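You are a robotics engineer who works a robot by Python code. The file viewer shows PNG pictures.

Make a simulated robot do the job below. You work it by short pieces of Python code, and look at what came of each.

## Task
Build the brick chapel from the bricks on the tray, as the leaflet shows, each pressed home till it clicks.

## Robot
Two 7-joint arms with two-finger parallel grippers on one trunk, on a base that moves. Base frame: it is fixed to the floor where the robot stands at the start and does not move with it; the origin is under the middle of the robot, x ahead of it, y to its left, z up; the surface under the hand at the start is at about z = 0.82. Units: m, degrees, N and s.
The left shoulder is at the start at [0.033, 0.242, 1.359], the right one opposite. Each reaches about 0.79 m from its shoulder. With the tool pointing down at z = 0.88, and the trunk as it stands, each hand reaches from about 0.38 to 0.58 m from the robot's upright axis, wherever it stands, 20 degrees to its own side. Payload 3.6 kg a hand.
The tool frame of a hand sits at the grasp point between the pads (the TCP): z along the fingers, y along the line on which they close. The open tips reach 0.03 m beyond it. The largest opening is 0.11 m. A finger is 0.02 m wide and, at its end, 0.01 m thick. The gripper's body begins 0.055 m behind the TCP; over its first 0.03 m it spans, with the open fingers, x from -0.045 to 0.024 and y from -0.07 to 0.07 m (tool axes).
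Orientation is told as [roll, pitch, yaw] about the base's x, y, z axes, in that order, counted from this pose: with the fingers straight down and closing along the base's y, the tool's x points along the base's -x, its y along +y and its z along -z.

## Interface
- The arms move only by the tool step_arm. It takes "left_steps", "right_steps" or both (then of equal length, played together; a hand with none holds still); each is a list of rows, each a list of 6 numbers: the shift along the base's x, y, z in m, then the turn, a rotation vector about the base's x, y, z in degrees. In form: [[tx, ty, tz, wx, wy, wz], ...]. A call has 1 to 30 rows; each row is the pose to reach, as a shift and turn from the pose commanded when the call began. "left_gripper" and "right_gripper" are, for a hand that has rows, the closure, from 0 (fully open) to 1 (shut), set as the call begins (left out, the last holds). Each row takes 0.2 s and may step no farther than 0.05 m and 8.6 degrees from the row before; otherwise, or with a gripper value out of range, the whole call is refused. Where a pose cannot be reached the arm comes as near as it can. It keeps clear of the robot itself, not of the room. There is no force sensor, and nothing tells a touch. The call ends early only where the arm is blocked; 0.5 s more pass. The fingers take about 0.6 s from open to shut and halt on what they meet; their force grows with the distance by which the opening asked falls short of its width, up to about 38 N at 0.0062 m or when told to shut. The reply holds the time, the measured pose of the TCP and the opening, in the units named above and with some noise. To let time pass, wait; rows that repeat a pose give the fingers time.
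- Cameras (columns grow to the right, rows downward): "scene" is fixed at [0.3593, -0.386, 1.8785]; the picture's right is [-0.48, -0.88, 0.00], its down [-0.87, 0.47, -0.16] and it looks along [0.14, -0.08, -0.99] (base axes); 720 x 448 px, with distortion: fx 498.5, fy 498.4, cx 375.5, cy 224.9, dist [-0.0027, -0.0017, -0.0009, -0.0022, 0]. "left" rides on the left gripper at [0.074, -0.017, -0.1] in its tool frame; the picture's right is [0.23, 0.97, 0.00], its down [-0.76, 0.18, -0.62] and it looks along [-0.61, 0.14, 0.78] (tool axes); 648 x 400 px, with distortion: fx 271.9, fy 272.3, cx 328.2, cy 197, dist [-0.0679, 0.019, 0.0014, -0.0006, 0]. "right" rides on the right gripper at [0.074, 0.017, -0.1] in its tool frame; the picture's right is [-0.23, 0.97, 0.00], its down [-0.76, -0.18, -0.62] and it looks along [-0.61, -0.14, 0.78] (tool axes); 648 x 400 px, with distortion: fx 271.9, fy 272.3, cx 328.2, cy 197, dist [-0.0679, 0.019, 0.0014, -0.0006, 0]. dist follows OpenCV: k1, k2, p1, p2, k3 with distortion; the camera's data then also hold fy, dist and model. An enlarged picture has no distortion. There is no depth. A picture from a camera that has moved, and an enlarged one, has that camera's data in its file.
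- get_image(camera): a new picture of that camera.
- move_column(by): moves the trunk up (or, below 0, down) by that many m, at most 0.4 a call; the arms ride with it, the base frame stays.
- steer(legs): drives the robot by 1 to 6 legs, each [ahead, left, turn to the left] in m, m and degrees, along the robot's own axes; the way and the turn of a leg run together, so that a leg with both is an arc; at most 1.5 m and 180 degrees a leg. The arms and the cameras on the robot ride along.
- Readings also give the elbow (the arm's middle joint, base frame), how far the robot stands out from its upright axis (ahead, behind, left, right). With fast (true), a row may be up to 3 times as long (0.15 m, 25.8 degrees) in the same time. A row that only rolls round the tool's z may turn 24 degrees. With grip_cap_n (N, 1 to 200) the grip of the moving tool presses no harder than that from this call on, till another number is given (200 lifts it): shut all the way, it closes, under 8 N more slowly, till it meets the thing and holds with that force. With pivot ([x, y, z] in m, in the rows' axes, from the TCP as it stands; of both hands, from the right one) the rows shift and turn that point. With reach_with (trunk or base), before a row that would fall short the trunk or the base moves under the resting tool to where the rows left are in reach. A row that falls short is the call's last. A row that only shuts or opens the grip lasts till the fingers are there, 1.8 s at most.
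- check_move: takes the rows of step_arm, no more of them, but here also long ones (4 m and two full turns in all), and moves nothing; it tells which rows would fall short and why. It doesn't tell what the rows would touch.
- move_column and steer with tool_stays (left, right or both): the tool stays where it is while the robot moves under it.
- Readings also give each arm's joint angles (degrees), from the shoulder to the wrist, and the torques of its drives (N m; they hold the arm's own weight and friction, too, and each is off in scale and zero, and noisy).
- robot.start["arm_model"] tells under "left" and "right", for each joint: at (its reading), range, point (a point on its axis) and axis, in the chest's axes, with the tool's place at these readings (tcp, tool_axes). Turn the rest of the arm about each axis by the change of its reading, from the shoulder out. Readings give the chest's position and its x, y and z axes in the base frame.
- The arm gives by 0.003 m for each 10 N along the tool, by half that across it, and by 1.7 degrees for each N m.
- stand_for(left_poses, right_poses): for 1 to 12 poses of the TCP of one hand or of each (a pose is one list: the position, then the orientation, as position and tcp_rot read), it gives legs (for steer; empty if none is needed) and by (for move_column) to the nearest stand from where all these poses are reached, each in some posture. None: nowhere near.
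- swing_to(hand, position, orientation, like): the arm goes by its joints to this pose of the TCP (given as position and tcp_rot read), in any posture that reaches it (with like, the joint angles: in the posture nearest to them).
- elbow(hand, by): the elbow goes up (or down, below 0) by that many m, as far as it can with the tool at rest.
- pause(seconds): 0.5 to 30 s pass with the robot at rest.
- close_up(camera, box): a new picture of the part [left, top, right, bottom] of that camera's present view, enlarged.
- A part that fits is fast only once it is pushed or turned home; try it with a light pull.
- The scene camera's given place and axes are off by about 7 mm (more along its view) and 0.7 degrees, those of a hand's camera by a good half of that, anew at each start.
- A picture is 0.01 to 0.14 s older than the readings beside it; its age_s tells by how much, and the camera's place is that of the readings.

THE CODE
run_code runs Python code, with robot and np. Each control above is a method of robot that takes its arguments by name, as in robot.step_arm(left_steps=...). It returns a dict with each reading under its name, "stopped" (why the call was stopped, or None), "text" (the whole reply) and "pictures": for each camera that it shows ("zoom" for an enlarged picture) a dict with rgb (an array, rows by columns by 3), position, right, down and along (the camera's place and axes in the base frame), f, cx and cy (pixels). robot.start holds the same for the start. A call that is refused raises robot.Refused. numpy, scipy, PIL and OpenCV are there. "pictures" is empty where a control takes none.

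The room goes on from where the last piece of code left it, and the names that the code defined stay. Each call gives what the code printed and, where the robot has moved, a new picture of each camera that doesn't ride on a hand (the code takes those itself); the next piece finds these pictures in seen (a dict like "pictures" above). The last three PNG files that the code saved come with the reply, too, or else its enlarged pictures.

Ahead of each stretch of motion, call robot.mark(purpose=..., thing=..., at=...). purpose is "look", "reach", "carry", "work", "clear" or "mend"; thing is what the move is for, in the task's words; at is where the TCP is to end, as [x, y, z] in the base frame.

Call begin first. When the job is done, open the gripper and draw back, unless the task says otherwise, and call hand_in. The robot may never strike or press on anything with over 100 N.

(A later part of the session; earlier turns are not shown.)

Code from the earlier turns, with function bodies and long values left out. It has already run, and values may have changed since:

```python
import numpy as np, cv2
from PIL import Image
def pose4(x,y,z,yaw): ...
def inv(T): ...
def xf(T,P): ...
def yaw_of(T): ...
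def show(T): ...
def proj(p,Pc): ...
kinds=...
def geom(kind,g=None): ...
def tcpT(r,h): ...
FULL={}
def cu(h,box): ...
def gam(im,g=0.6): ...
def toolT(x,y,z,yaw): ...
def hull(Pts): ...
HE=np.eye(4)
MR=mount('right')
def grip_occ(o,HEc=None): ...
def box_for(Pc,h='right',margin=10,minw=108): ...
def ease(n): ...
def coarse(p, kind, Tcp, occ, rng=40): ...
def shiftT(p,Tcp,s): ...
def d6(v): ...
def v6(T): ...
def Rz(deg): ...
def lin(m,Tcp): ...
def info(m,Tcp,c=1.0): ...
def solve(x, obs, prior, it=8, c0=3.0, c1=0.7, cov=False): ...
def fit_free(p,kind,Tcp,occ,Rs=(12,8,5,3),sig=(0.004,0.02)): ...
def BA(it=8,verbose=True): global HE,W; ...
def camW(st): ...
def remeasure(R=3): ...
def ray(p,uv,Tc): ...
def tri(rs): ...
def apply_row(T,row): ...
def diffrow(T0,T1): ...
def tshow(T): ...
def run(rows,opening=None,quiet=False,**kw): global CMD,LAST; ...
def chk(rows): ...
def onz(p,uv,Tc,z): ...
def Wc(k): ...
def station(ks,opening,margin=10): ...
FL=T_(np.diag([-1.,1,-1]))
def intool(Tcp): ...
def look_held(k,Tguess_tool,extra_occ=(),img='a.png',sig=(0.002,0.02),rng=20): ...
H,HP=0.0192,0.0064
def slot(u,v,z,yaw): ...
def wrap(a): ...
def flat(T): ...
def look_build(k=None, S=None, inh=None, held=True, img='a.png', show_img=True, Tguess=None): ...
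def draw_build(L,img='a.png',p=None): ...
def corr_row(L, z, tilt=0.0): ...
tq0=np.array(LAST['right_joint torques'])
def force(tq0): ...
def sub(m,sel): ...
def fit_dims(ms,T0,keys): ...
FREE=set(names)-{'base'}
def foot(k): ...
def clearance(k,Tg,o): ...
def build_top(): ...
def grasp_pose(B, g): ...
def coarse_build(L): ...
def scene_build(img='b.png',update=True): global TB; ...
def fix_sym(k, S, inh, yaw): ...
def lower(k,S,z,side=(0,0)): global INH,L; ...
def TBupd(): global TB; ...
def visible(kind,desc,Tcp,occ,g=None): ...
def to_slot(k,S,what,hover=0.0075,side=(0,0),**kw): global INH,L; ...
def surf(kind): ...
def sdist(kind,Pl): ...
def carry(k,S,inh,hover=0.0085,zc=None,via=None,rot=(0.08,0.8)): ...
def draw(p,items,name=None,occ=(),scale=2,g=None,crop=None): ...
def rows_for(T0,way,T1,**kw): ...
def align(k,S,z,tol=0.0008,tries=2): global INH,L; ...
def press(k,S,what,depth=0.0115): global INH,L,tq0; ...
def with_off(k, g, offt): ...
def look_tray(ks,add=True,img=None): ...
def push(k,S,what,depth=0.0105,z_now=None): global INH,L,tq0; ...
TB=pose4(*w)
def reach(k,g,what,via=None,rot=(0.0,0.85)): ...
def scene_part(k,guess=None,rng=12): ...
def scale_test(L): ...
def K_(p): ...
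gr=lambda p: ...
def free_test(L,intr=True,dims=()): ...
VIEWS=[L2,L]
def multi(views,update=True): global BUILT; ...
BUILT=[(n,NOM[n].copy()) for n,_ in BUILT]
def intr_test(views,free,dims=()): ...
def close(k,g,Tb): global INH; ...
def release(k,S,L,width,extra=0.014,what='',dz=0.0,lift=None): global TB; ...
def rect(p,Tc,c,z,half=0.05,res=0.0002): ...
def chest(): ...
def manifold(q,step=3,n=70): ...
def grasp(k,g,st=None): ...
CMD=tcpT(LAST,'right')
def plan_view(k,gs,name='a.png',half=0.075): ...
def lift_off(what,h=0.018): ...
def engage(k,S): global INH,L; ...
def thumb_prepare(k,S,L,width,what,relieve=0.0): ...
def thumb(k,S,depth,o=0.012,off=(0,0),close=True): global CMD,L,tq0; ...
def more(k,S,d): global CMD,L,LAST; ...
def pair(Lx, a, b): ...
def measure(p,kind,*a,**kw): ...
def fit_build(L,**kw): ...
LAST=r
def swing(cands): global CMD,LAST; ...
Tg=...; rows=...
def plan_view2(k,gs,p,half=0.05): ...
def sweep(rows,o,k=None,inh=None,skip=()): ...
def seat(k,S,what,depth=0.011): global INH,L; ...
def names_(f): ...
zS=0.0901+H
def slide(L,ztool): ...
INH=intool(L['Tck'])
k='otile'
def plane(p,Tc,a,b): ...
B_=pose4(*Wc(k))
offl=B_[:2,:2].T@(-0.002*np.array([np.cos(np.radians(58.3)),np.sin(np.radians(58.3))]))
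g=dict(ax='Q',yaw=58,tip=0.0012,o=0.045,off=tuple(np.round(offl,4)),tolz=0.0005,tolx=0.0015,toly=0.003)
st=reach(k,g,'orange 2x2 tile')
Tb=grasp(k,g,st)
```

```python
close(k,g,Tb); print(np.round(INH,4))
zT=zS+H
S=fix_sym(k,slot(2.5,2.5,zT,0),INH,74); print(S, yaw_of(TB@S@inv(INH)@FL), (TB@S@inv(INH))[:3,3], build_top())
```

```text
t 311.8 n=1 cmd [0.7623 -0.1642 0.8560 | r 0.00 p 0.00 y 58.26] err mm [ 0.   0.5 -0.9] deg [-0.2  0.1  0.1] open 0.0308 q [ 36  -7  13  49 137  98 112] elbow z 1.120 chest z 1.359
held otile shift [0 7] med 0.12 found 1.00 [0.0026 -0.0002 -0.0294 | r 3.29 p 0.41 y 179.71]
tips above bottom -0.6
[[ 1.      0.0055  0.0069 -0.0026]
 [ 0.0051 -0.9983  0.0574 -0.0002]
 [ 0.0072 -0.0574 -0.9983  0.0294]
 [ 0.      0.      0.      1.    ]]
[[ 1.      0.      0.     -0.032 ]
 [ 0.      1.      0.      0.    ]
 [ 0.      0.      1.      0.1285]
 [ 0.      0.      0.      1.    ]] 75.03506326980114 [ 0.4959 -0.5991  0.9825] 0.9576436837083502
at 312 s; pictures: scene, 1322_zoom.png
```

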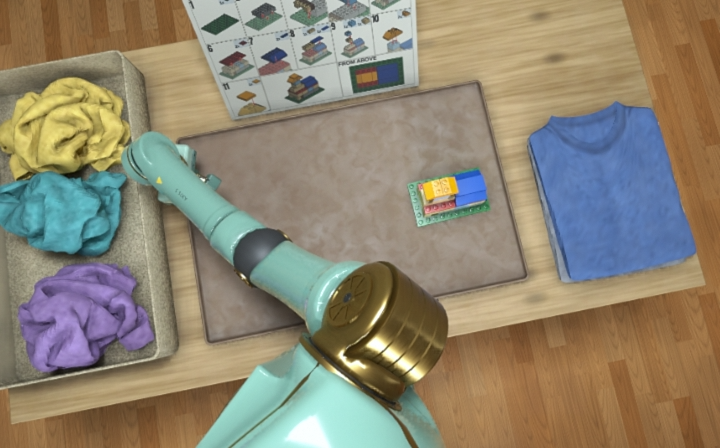

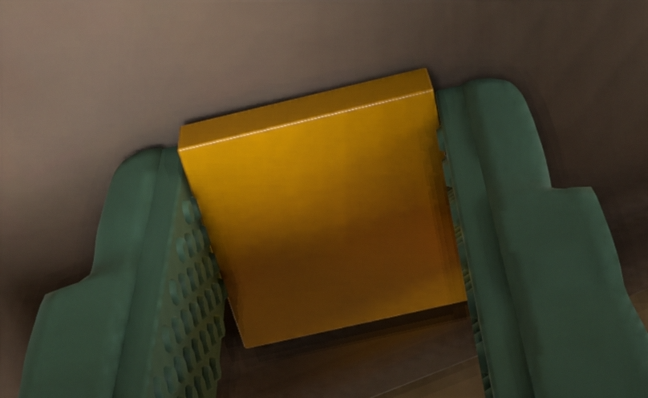

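```python
full=robot.get_image(camera='right')['pictures']['right']
Tck=inv(MR@HE)@INH; uv=proj(FULL['right'],xf(Tck,geom(kinds[k])['V'])); print(uv.round(0))
lo=uv.min(0); hi=uv.max(0)
p1=cu('right',[lo[0]-25,lo[1]-12,lo[0]+83,lo[1]+54.7]); 
im=gam(p1['rgb']) if True else p1['rgb']
Image.fromarray(np.asarray(im).astype('uint8')).resize((1296,800),Image.LANCZOS).save('a.png')
out=look_held(k,INH,img='b.png',sig=(0.003,0.08),rng=6)
```

```text
[[364. 178.]
 [312. 190.]
 [313. 196.]
 [365. 184.]
 [355. 130.]
 [297. 144.]
 [297. 149.]
 [356. 135.]]
held otile shift [0 0] med 0.12 found 1.00 [0.0027 -0.0003 -0.0294 | r 3.56 p 0.49 y 179.60]
at 312 s; pictures: a.png, v.png
```

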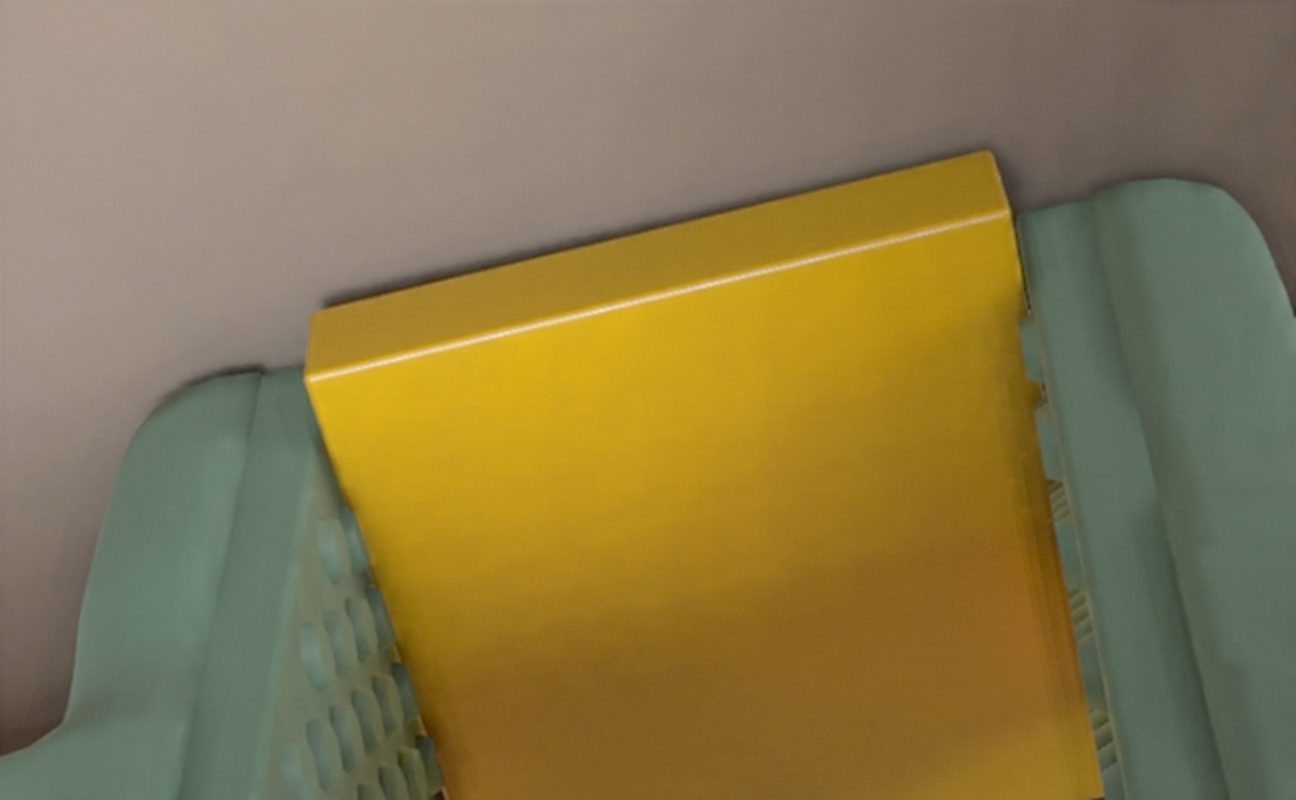

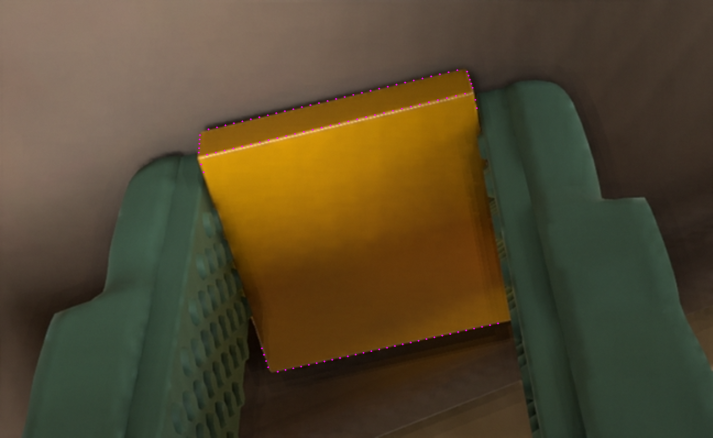

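```python
robot.mark(purpose='mend',thing='orange 2x2 tile: grip it flat',at=[float(x) for x in CMD[:3,3]])
run([[0]*6,[0,0,0.0009,0,0,0]],opening=0.036)
s2=look_tray([k],add=False,img=None); Tb=intool(s2['T'][k]); print('before closing',show(FL@Tb),'tips above bottom %.1f'%((Tb[2,3]-0.03)*1000))
run([[0]*6],opening=0,grip_cap_n=7)
Tq=Tb.copy(); Tq[1,3]=0
INH,p=look_held(k,Tq,img='b.png',sig=(0.002,0.05)); print('tips above bottom %.1f'%((INH[2,3]-0.03)*1000))
```

```text
t 313.2 n=2 cmd [0.7623 -0.1642 0.8569 | r 0.00 p 0.00 y 58.26] err mm [ 0.1  0.3 -1.4] deg [-0.2  0.1  0.1] open 0.0359 q [ 36  -7  13  49 137  98 112] elbow z 1.120 chest z 1.359
otile med 0.21 found 1.00 off expected mm [-0.7  0.3 -0. ] yaw 0.04
before closing [0.0024 0.0002 -0.0310 | r 0.24 p -0.04 y 179.91] tips above bottom 1.0
t 314.4 n=1 cmd [0.7623 -0.1642 0.8569 | r 0.00 p 0.00 y 58.26] err mm [ 0.1  0.6 -1.2] deg [ 0.2 -0.1  0.1] open 0.0316 q [ 36  -7  13  49 137  98 112] elbow z 1.117 chest z 1.359
held otile shift [0 0] med 0.09 found 1.00 [0.0023 0.0001 -0.0310 | r -0.57 p 0.44 y 179.51]
tips above bottom 1.0
at 314 s; pictures: scene, v.png
```

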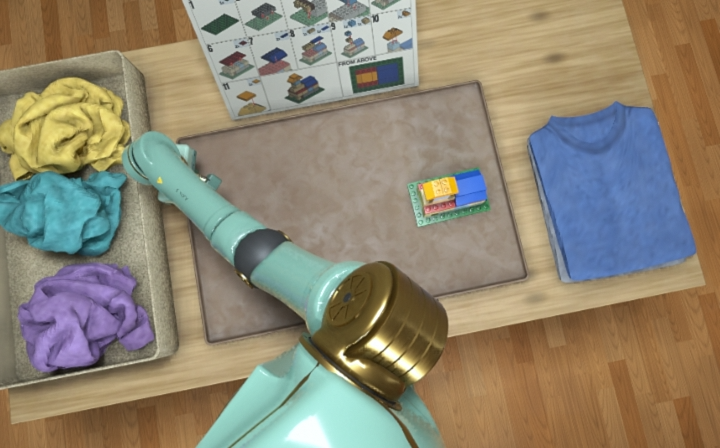

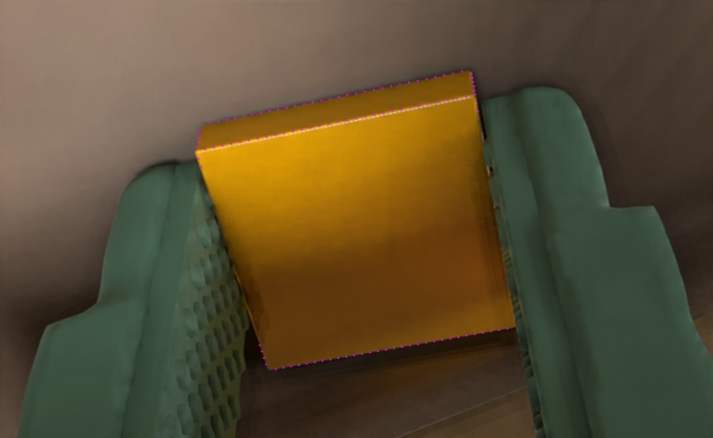

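```python
run([[0]*6],opening=0,grip_cap_n=28)
INH,p=look_held(k,INH,img='b.png',sig=(0.002,0.05)); print('tips above bottom %.1f'%((INH[2,3]-0.03)*1000))
```

```text
t 315.2 n=1 cmd [0.7623 -0.1642 0.8569 | r 0.00 p 0.00 y 58.26] err mm [-1.4 -0.5 -1.2] deg [ 0.2 -0.1  0.1] open 0.0311 q [ 36  -7  13  49 137  98 112] elbow z 1.117 chest z 1.359
held otile shift [0 0] med 0.09 found 1.00 [0.0023 0.0001 -0.0310 | r -0.55 p 0.45 y 179.48]
tips above bottom 1.0
at 315 s; pictures: scene, v.png
```

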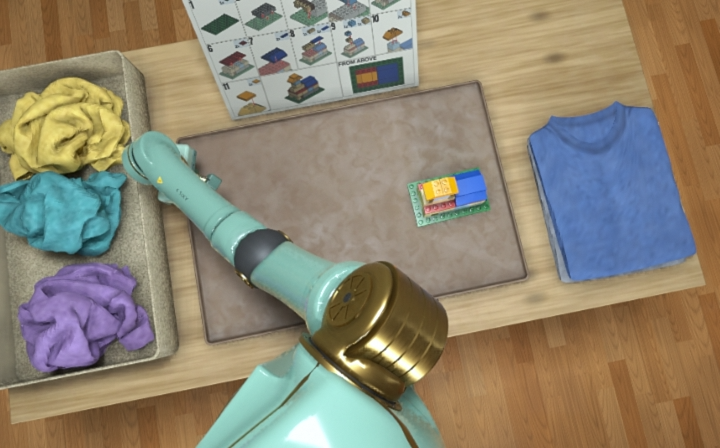

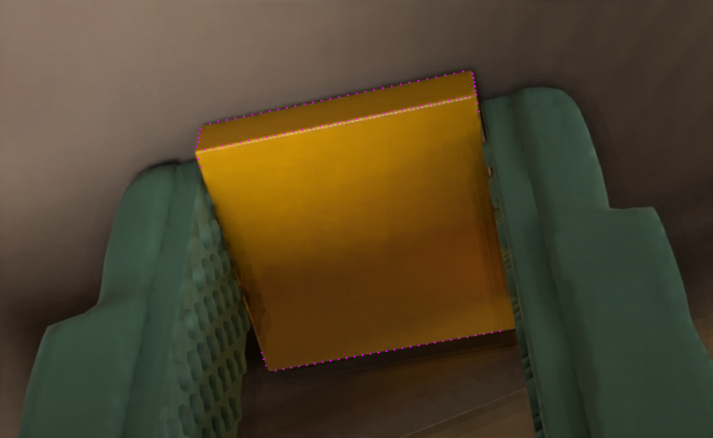

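```python
S=fix_sym(k,slot(2.5,2.5,zT,0),INH,74)
L=to_slot(k,S,'orange 2x2 tile',hover=0.008)
```

```text
sweep (3.7, 'osR', 19.8, 18)
t 319.3 n=18 cmd [0.4946 -0.5988 0.9922 | r 0.00 p 0.00 y 75.24] err mm [-0.5  0.2 -1.8] deg [-0.1 -0.1  0.2] open 0.0311 q [-31   9  60 127 157 146  32] elbow z 1.096 chest z 1.359
build yaw -105.26 n 2270/2270 med 0.37 | otile vs slot mm [ 0.21 -0.1   6.23] deg [-0.3   0.14 -0.22] med 0.24 n 152/152 | in tool [-2.5 -0.  31.5]
at 319 s; pictures: scene, v.png
```

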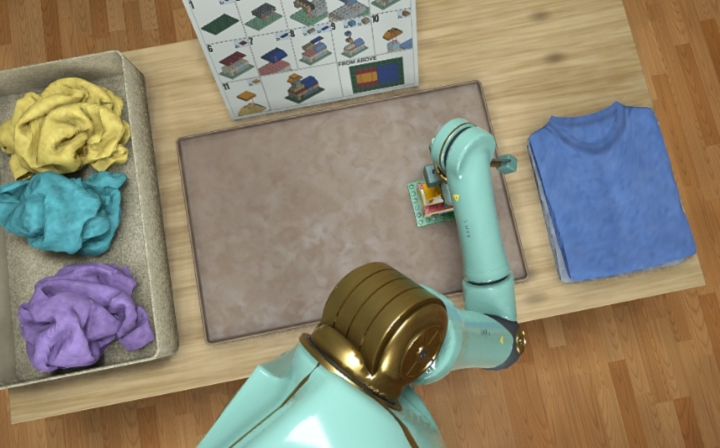

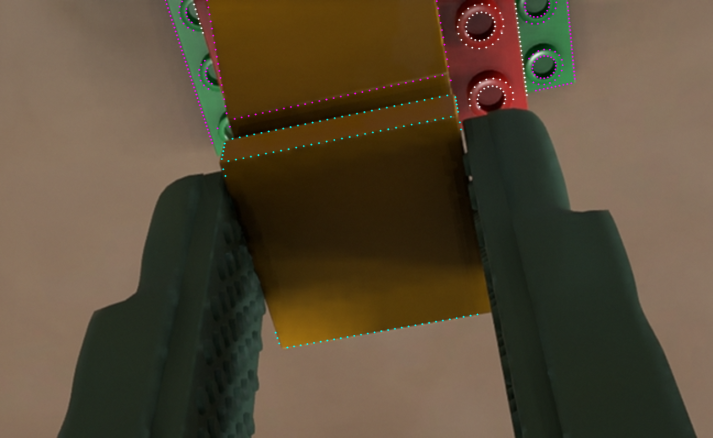

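```python
INH=intool(L['Tck'])
row=corr_row(L,0.0010); row[3:]=0; print(row)
run([row*[0.7,0.7,0.3,0,0,0],row*[1,1,0.65,0,0,0],row]); TBupd(); L=look_build(k,S,INH); INH=intool(L['Tck'])
```

```text
[ 0.0001 -0.     -0.0049  0.      0.      0.    ]
t 320.3 n=3 cmd [0.4947 -0.5988 0.9873 | r 0.00 p 0.00 y 75.24] err mm [-1.   0.5 -0.1] deg [-0.  -0.1  0.1] open 0.0311 q [-30   8  60 127 157 145  32] elbow z 1.092 chest z 1.359
build yaw -105.21 n 2202/2205 med 0.38 | otile vs slot mm [-0.47  0.3   2.13] deg [-0.38 -0.07 -0.52] med 0.44 n 152/152 | in tool [-2.8  0.  31.8]
at 320 s; pictures: scene, v.png
```

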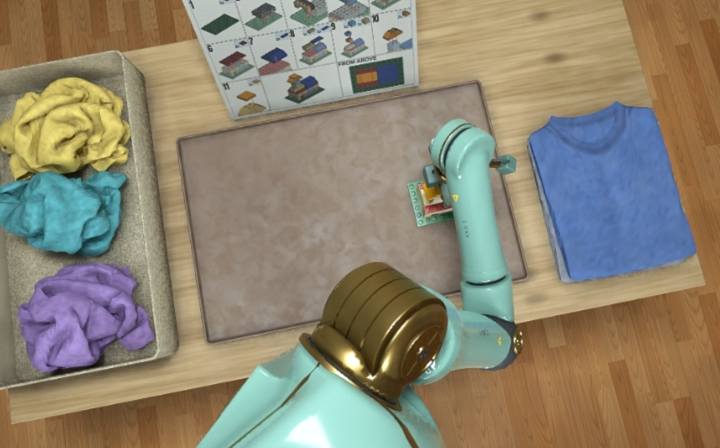

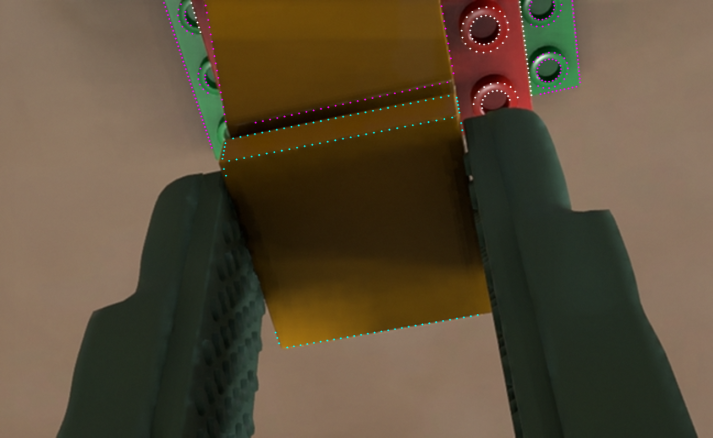

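```python
L=push(k,S,'orange 2x2 tile',0.0085,z_now=0.0035)
```

```text
t 321.3 n=4 cmd [0.4947 -0.5988 0.9753 | r 0.00 p 0.00 y 75.24] err mm [-0.1  0.6  8.4] deg [-0.3 -0.3 -0.1] open 0.0311 q [-28   7  61 126 153 146  28] elbow z 1.087 chest z 1.360
force [  1.3   2.9 -17.2]
build yaw -105.23 n 2169/2169 med 0.41 | otile vs slot mm [-1.24  0.54 -2.25] deg [-0.26  0.06 -0.15] med 0.08 n 100/100 | in tool [-3.4 -0.3 32.7]
at 321 s; pictures: scene, v.png
```

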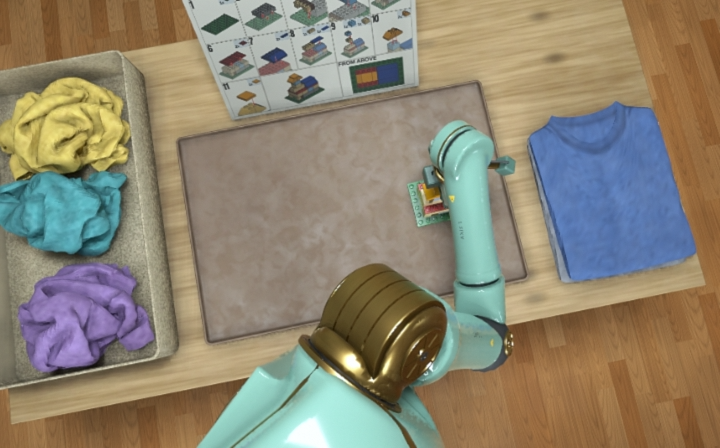

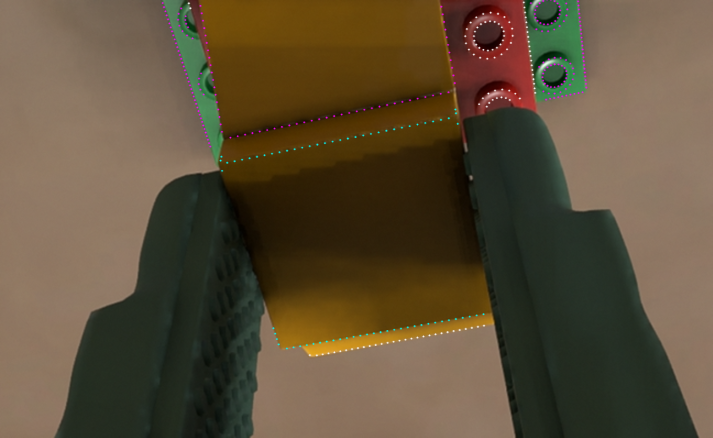

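```python
Tck=inv(MR@HE)@INH; uv=proj(FULL['right'],xf(Tck,geom(kinds[k])['V'])); lo=uv.min(0)
p1=cu('right',[lo[0]-22,lo[1]-22,lo[0]+86,lo[1]+44.7])
im=p1['rgb'].astype(float); im=np.clip((im/ np.percentile(im,97))**0.55*255,0,255)
Image.fromarray(im.astype('uint8')).resize((1296,800),Image.LANCZOS).save('a.png')
```

```text
at 321 s; pictures: a.png
```

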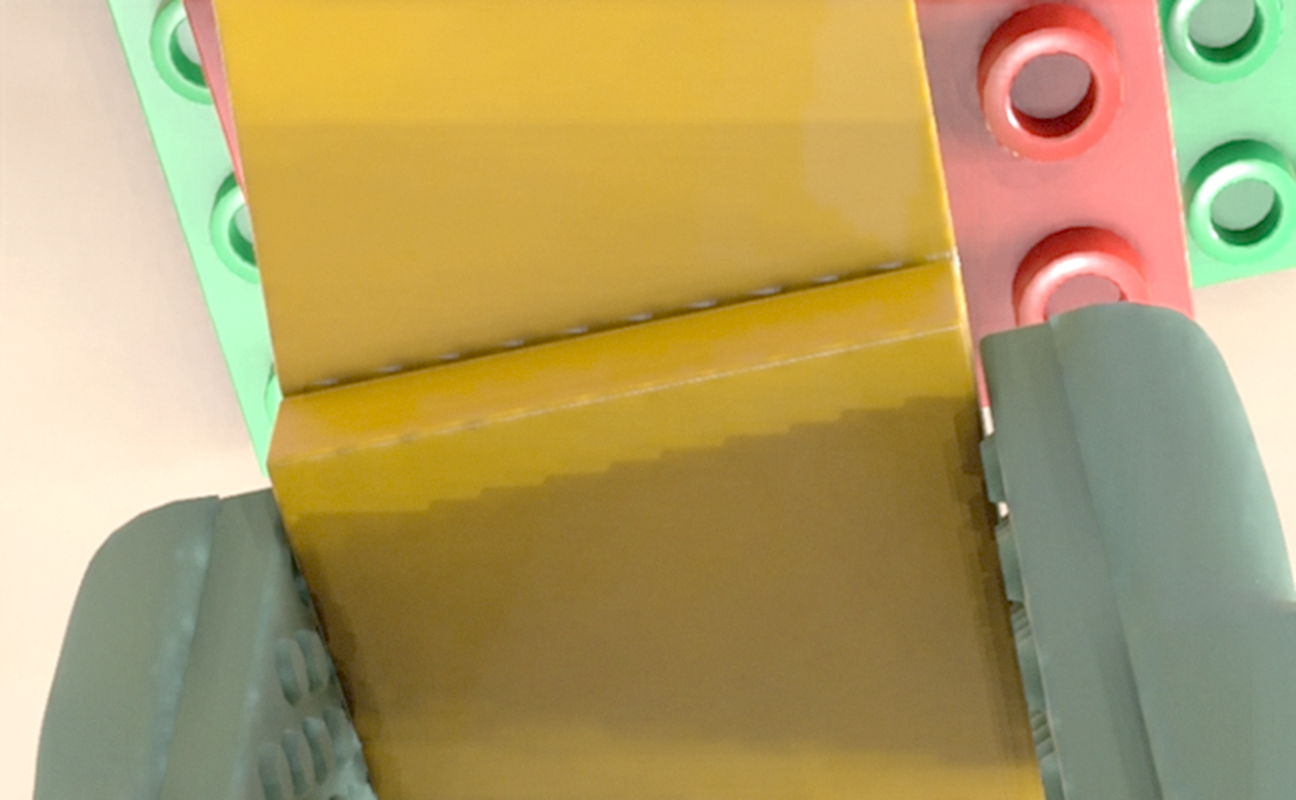

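```python
neutral=L['neutral']
run([[0,0,-0.0035,0,0,0]]); print('force',force(tq0).round(1))
TBupd(); L=look_build(k,S,INH); L['neutral']=neutral
p1=cu('right',[lo[0]-22,lo[1]-22,lo[0]+86,lo[1]+44.7])
im=p1['rgb'].astype(float); im=np.clip((im/ np.percentile(im,97))**0.55*255,0,255)
Image.fromarray(im.astype('uint8')).resize((1296,800),Image.LANCZOS).save('a.png')
```

```text
t 321.8 n=1 cmd [0.4947 -0.5988 0.9718 | r 0.00 p 0.00 y 75.24] err mm [-0.2  0.7 11.6] deg [-0.3 -0.4 -0. ] open 0.0309 q [-28   6  61 126 153 146  28] elbow z 1.086 chest z 1.360
force [  0.2   2.6 -26.1]
build yaw -105.22 n 2168/2170 med 0.43 | otile vs slot mm [-1.2   0.55 -2.39] deg [-0.25  0.06  0.13] med 0.12 n 99/99 | in tool [-3.4 -0.3 32.6]
at 322 s; pictures: scene, v.png, a.png
```

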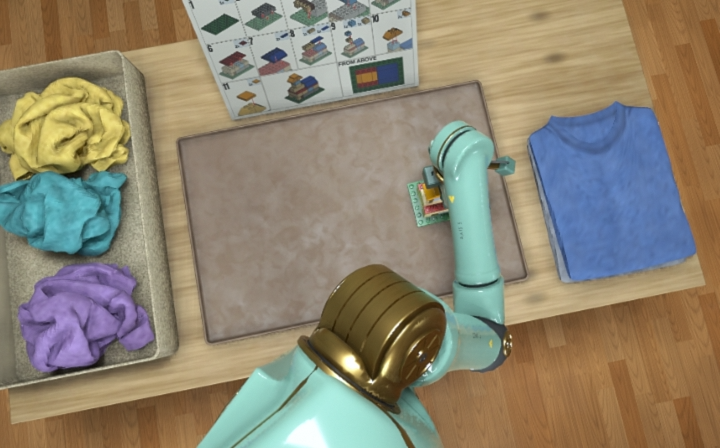

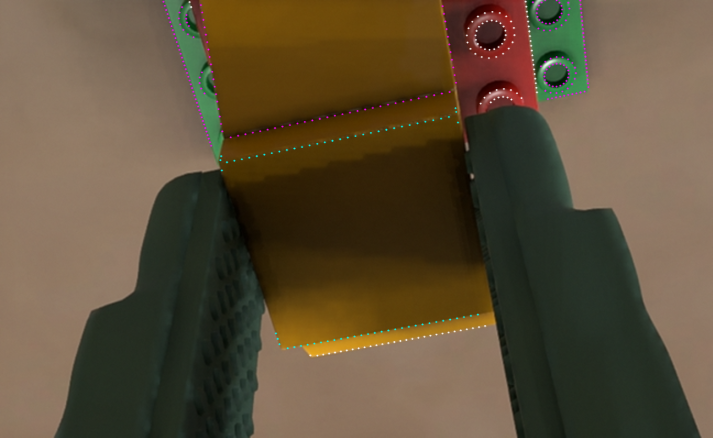

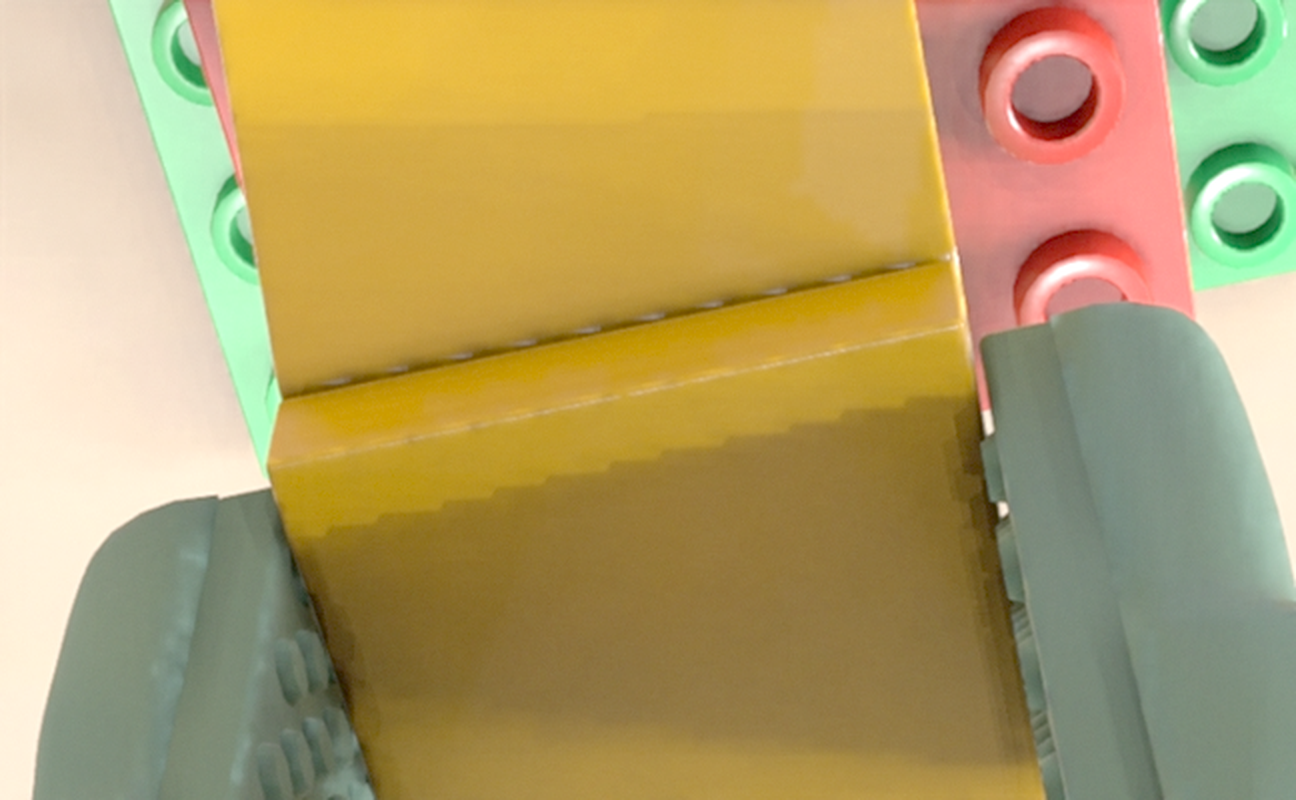

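```python
L=slide(L,0.031)
try:
    L2=release(k,S,L,0.0315,0.02,'orange 2x2 tile',lift=0.028)
except AssertionError: print('assert')
L2=VIEWS[-1]; print(CMD[:3,3], LAST['right_opening'], LAST['right_joint angles'])
```

```text
slid: e mm [-0.47  0.4  -1.17] in tool [-2.5 -0.1 31. ]
build yaw -105.27 n 2635/2636 med 0.32 | otile vs slot mm [-0.24  0.23 -0.89] deg [-0.26  0.1   0.25] med 0.17 n 182/182 | in tool [-3.7  0.2 60.8]
[ 0.4947 -0.5988  1.0118] 0.0511 [-32.1, 11.0, 61.8, 129.9, 154.1, 153.5, 28.6]
at 324 s; pictures: scene, v.png
```

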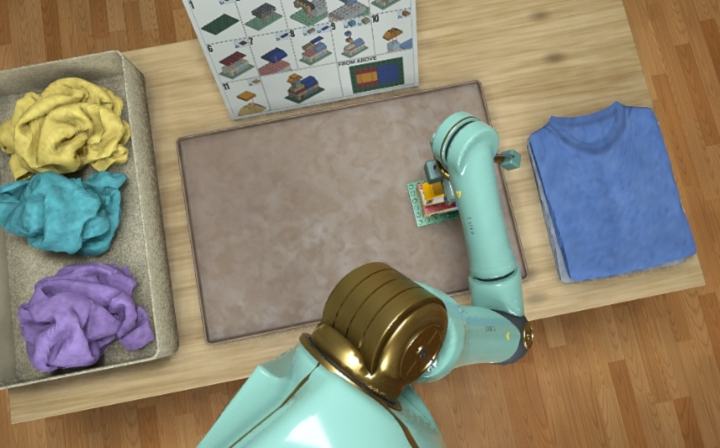

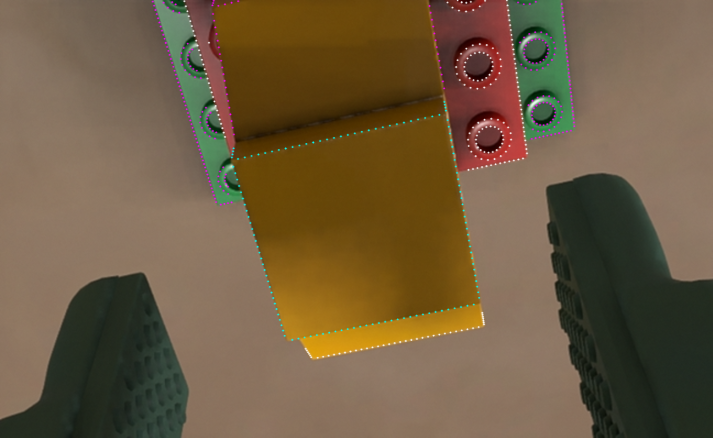

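```python
Tg=toolT([0.57,-0.38,1.04],62) if True else None
print(tshow(Tg))
rows=rows_for(CMD,[np.r_[CMD[:2,3]+0.15*(Tg[:2,3]-CMD[:2,3]),CMD[2,3]+0.016]],Tg,rnd=0.022)
sw=sweep(rows,0.08); print(len(rows),sw, chk(rows))
if sw[0]>10 and chk(rows):
    robot.mark(purpose='clear',thing='finished brick chapel',at=[float(x) for x in Tg[:3,3]])
    run(rows,opening=0.09)
    _=scene_build(None)
```

```text
Traceback (most recent call last):
  File "code170", line 1, in <module>
    Tg=toolT([0.57,-0.38,1.04],62) if True else None
       ~~~~~^^^^^^^^^^^^^^^^^^^^^^
TypeError: toolT() missing 2 required positional arguments: 'z' and 'yaw'
at 324 s; pictures: none, as the robot has not moved
```

```python
Tg=toolT(0.57,-0.38,1.04,62)
print(tshow(Tg))
rows=rows_for(CMD,[np.r_[CMD[:2,3]+0.15*(Tg[:2,3]-CMD[:2,3]),CMD[2,3]+0.016]],Tg,rnd=0.022)
sw=sweep(rows,0.08); print(len(rows),sw, chk(rows))
if sw[0]>10 and chk(rows):
    robot.mark(purpose='clear',thing='finished brick chapel',at=[float(x) for x in Tg[:3,3]])
    run(rows,opening=0.09)
    _=scene_build(None)
```

```text
[0.5700 -0.3800 1.0400 | r 0.00 p 0.00 y 62.00]
9 (23.9, 'otile', 0.4, 9) True
t 326.4 n=9 cmd [0.5700 -0.3800 1.0400 | r 0.00 p 0.00 y 62.00] err mm [-0.7  0.7 -0.2] deg [-0.2  0.   0.1] open 0.0898 q [-13  37   8 139 148 165  93] elbow z 1.114 chest z 1.359
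scene: plate [0.4871 -0.6263 0.8246 | r 0.00 p 0.00 y -105.28] med [np.float64(1.02), np.float64(2.73), np.float64(1.2), np.float64(1.25), np.float64(0.4), np.float64(0.61), np.float64(0.43), np.float64(0.68), np.float64(1.32), np.float64(0.61), np.float64(0.39)]
at 326 s; pictures: scene, 1376_zoom.png
```

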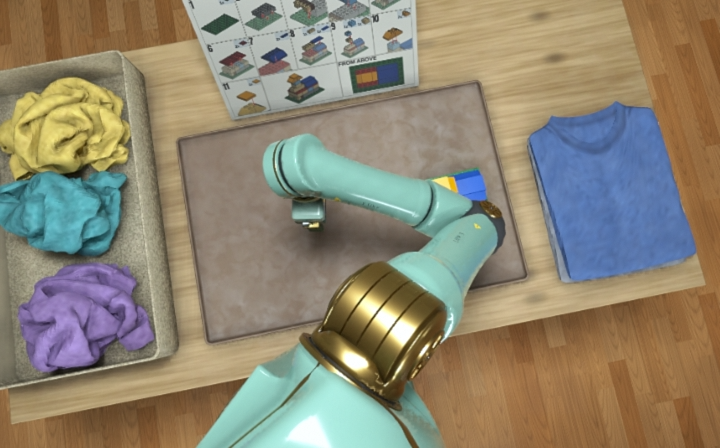

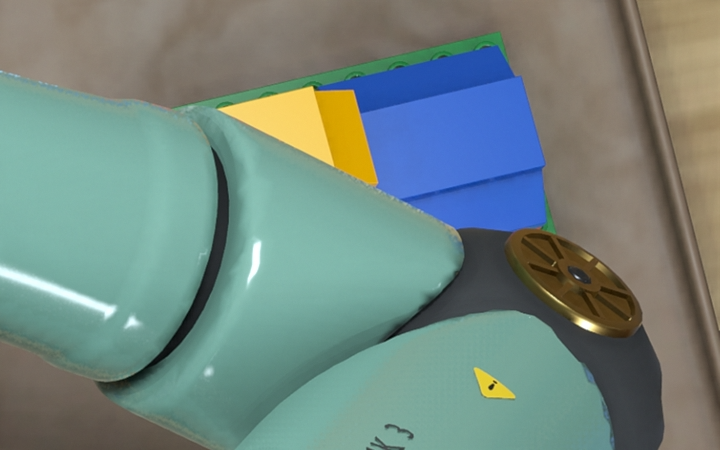

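```python
print(LAST['right_elbow'])
Tg=toolT(0.68,-0.27,1.04,58)
rows=rows_for(CMD,[],Tg); print(len(rows),chk(rows))
if chk(rows):
    robot.mark(purpose='clear',thing='finished brick chapel',at=[float(x) for x in Tg[:3,3]])
    run(rows); print(LAST['right_elbow'])
    _=scene_build(None)
```

```text
[0.3857, -0.5756, 1.1138]
8 True
t 328.4 n=8 cmd [0.6800 -0.2700 1.0400 | r 0.00 p 0.00 y 58.00] err mm [ 2.3  0.1 -1.2] deg [-0.3  0.2  0.1] open 0.0898 q [ 22  32 -17 112 146 164 102] elbow z 1.113 chest z 1.359
[0.5127, -0.4722, 1.1127]
scene: plate [0.4870 -0.6263 0.8246 | r 0.00 p 0.00 y -105.30] med [np.float64(0.64), np.float64(0.58), np.float64(0.48), np.float64(0.25), np.float64(0.48), np.float64(0.34), np.float64(0.54), np.float64(0.42), np.float64(0.28), np.float64(0.25), np.float64(0.13), np.float64(0.13), np.float64(0.58), np.float64(0.64), np.float64(0.23)]
at 328 s; pictures: scene, 1381_zoom.png
```

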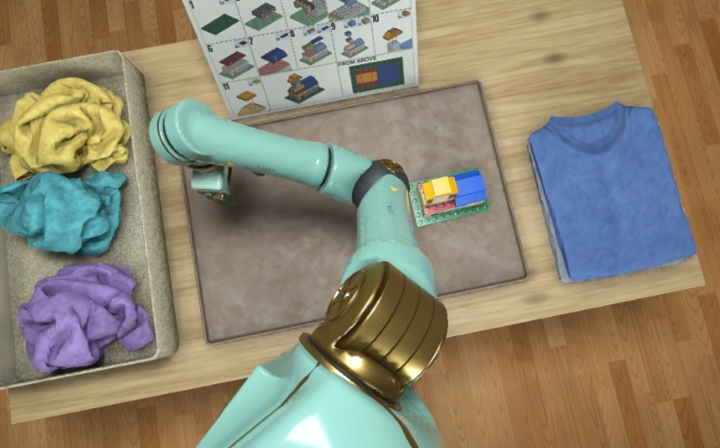

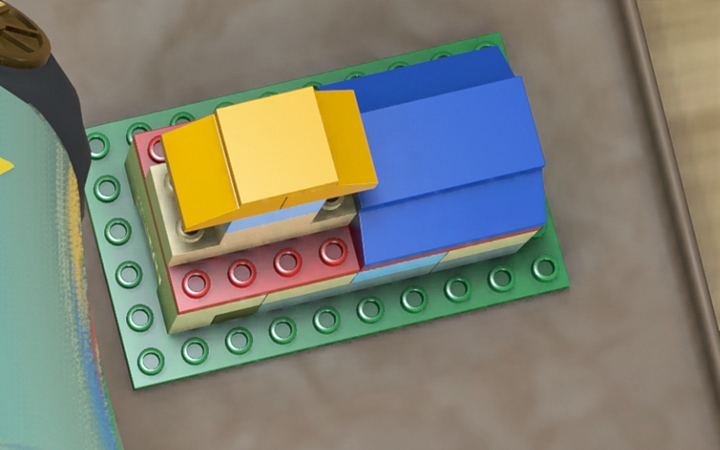

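```python
now=robot.get_image(camera='scene')['pictures']['scene']['rgb']; st0=robot.start['pictures']['scene']['rgb']
Image.fromarray(np.vstack([st0,now])).save('a.png')
z1=robot.close_up(camera='scene',box=[392,158,512,233])['pictures']['zoom']['rgb']; z2=robot.close_up(camera='scene',box=[280,50,410,110])['pictures']['zoom']['rgb']
Image.fromarray(np.vstack([z1,z2])).resize((1080,1350),Image.LANCZOS).save('b.png')
print(len(BUILT)-1, FREE, LAST['right_opening'], LAST['left_opening'])
```

```text
21 set() 0.0898 0.11
at 328 s; pictures: a.png, b.png
```

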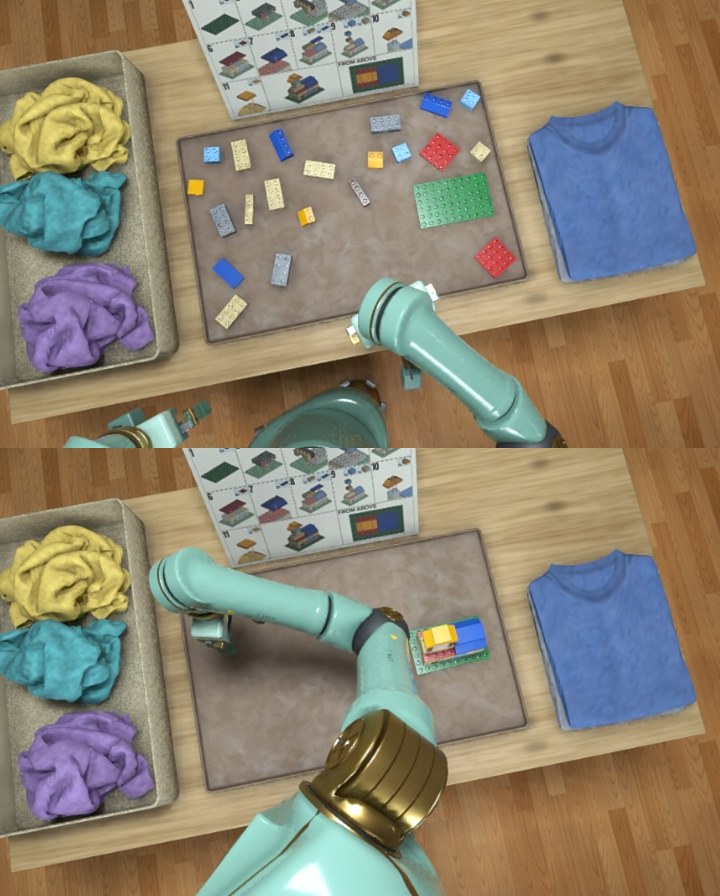

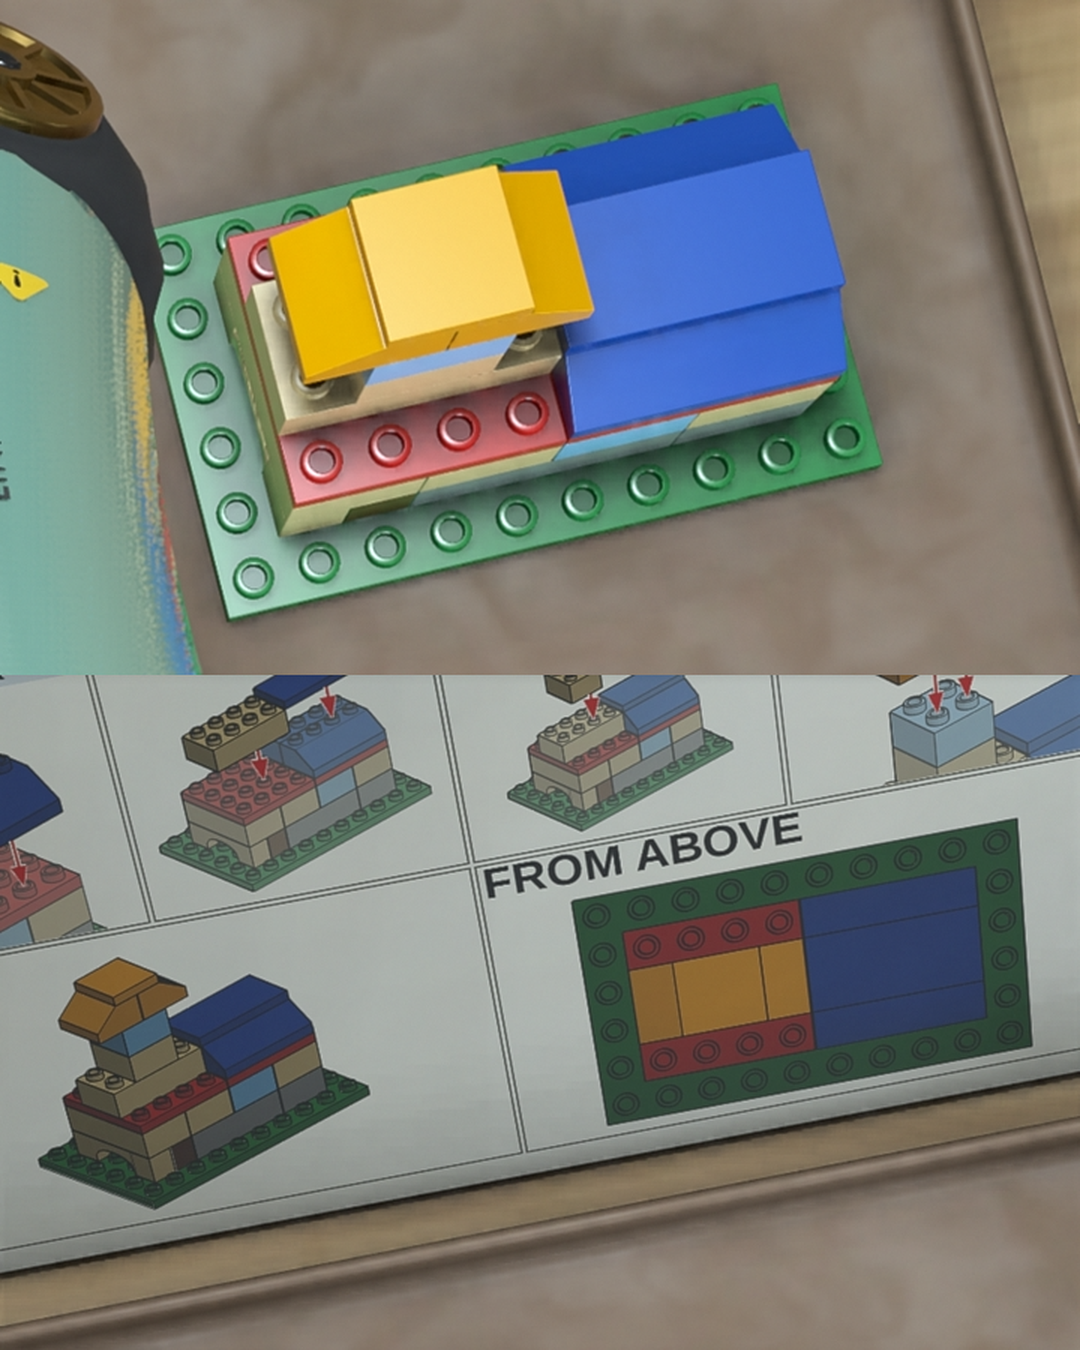

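Request:
hand_in()

```text
Handed in.
```

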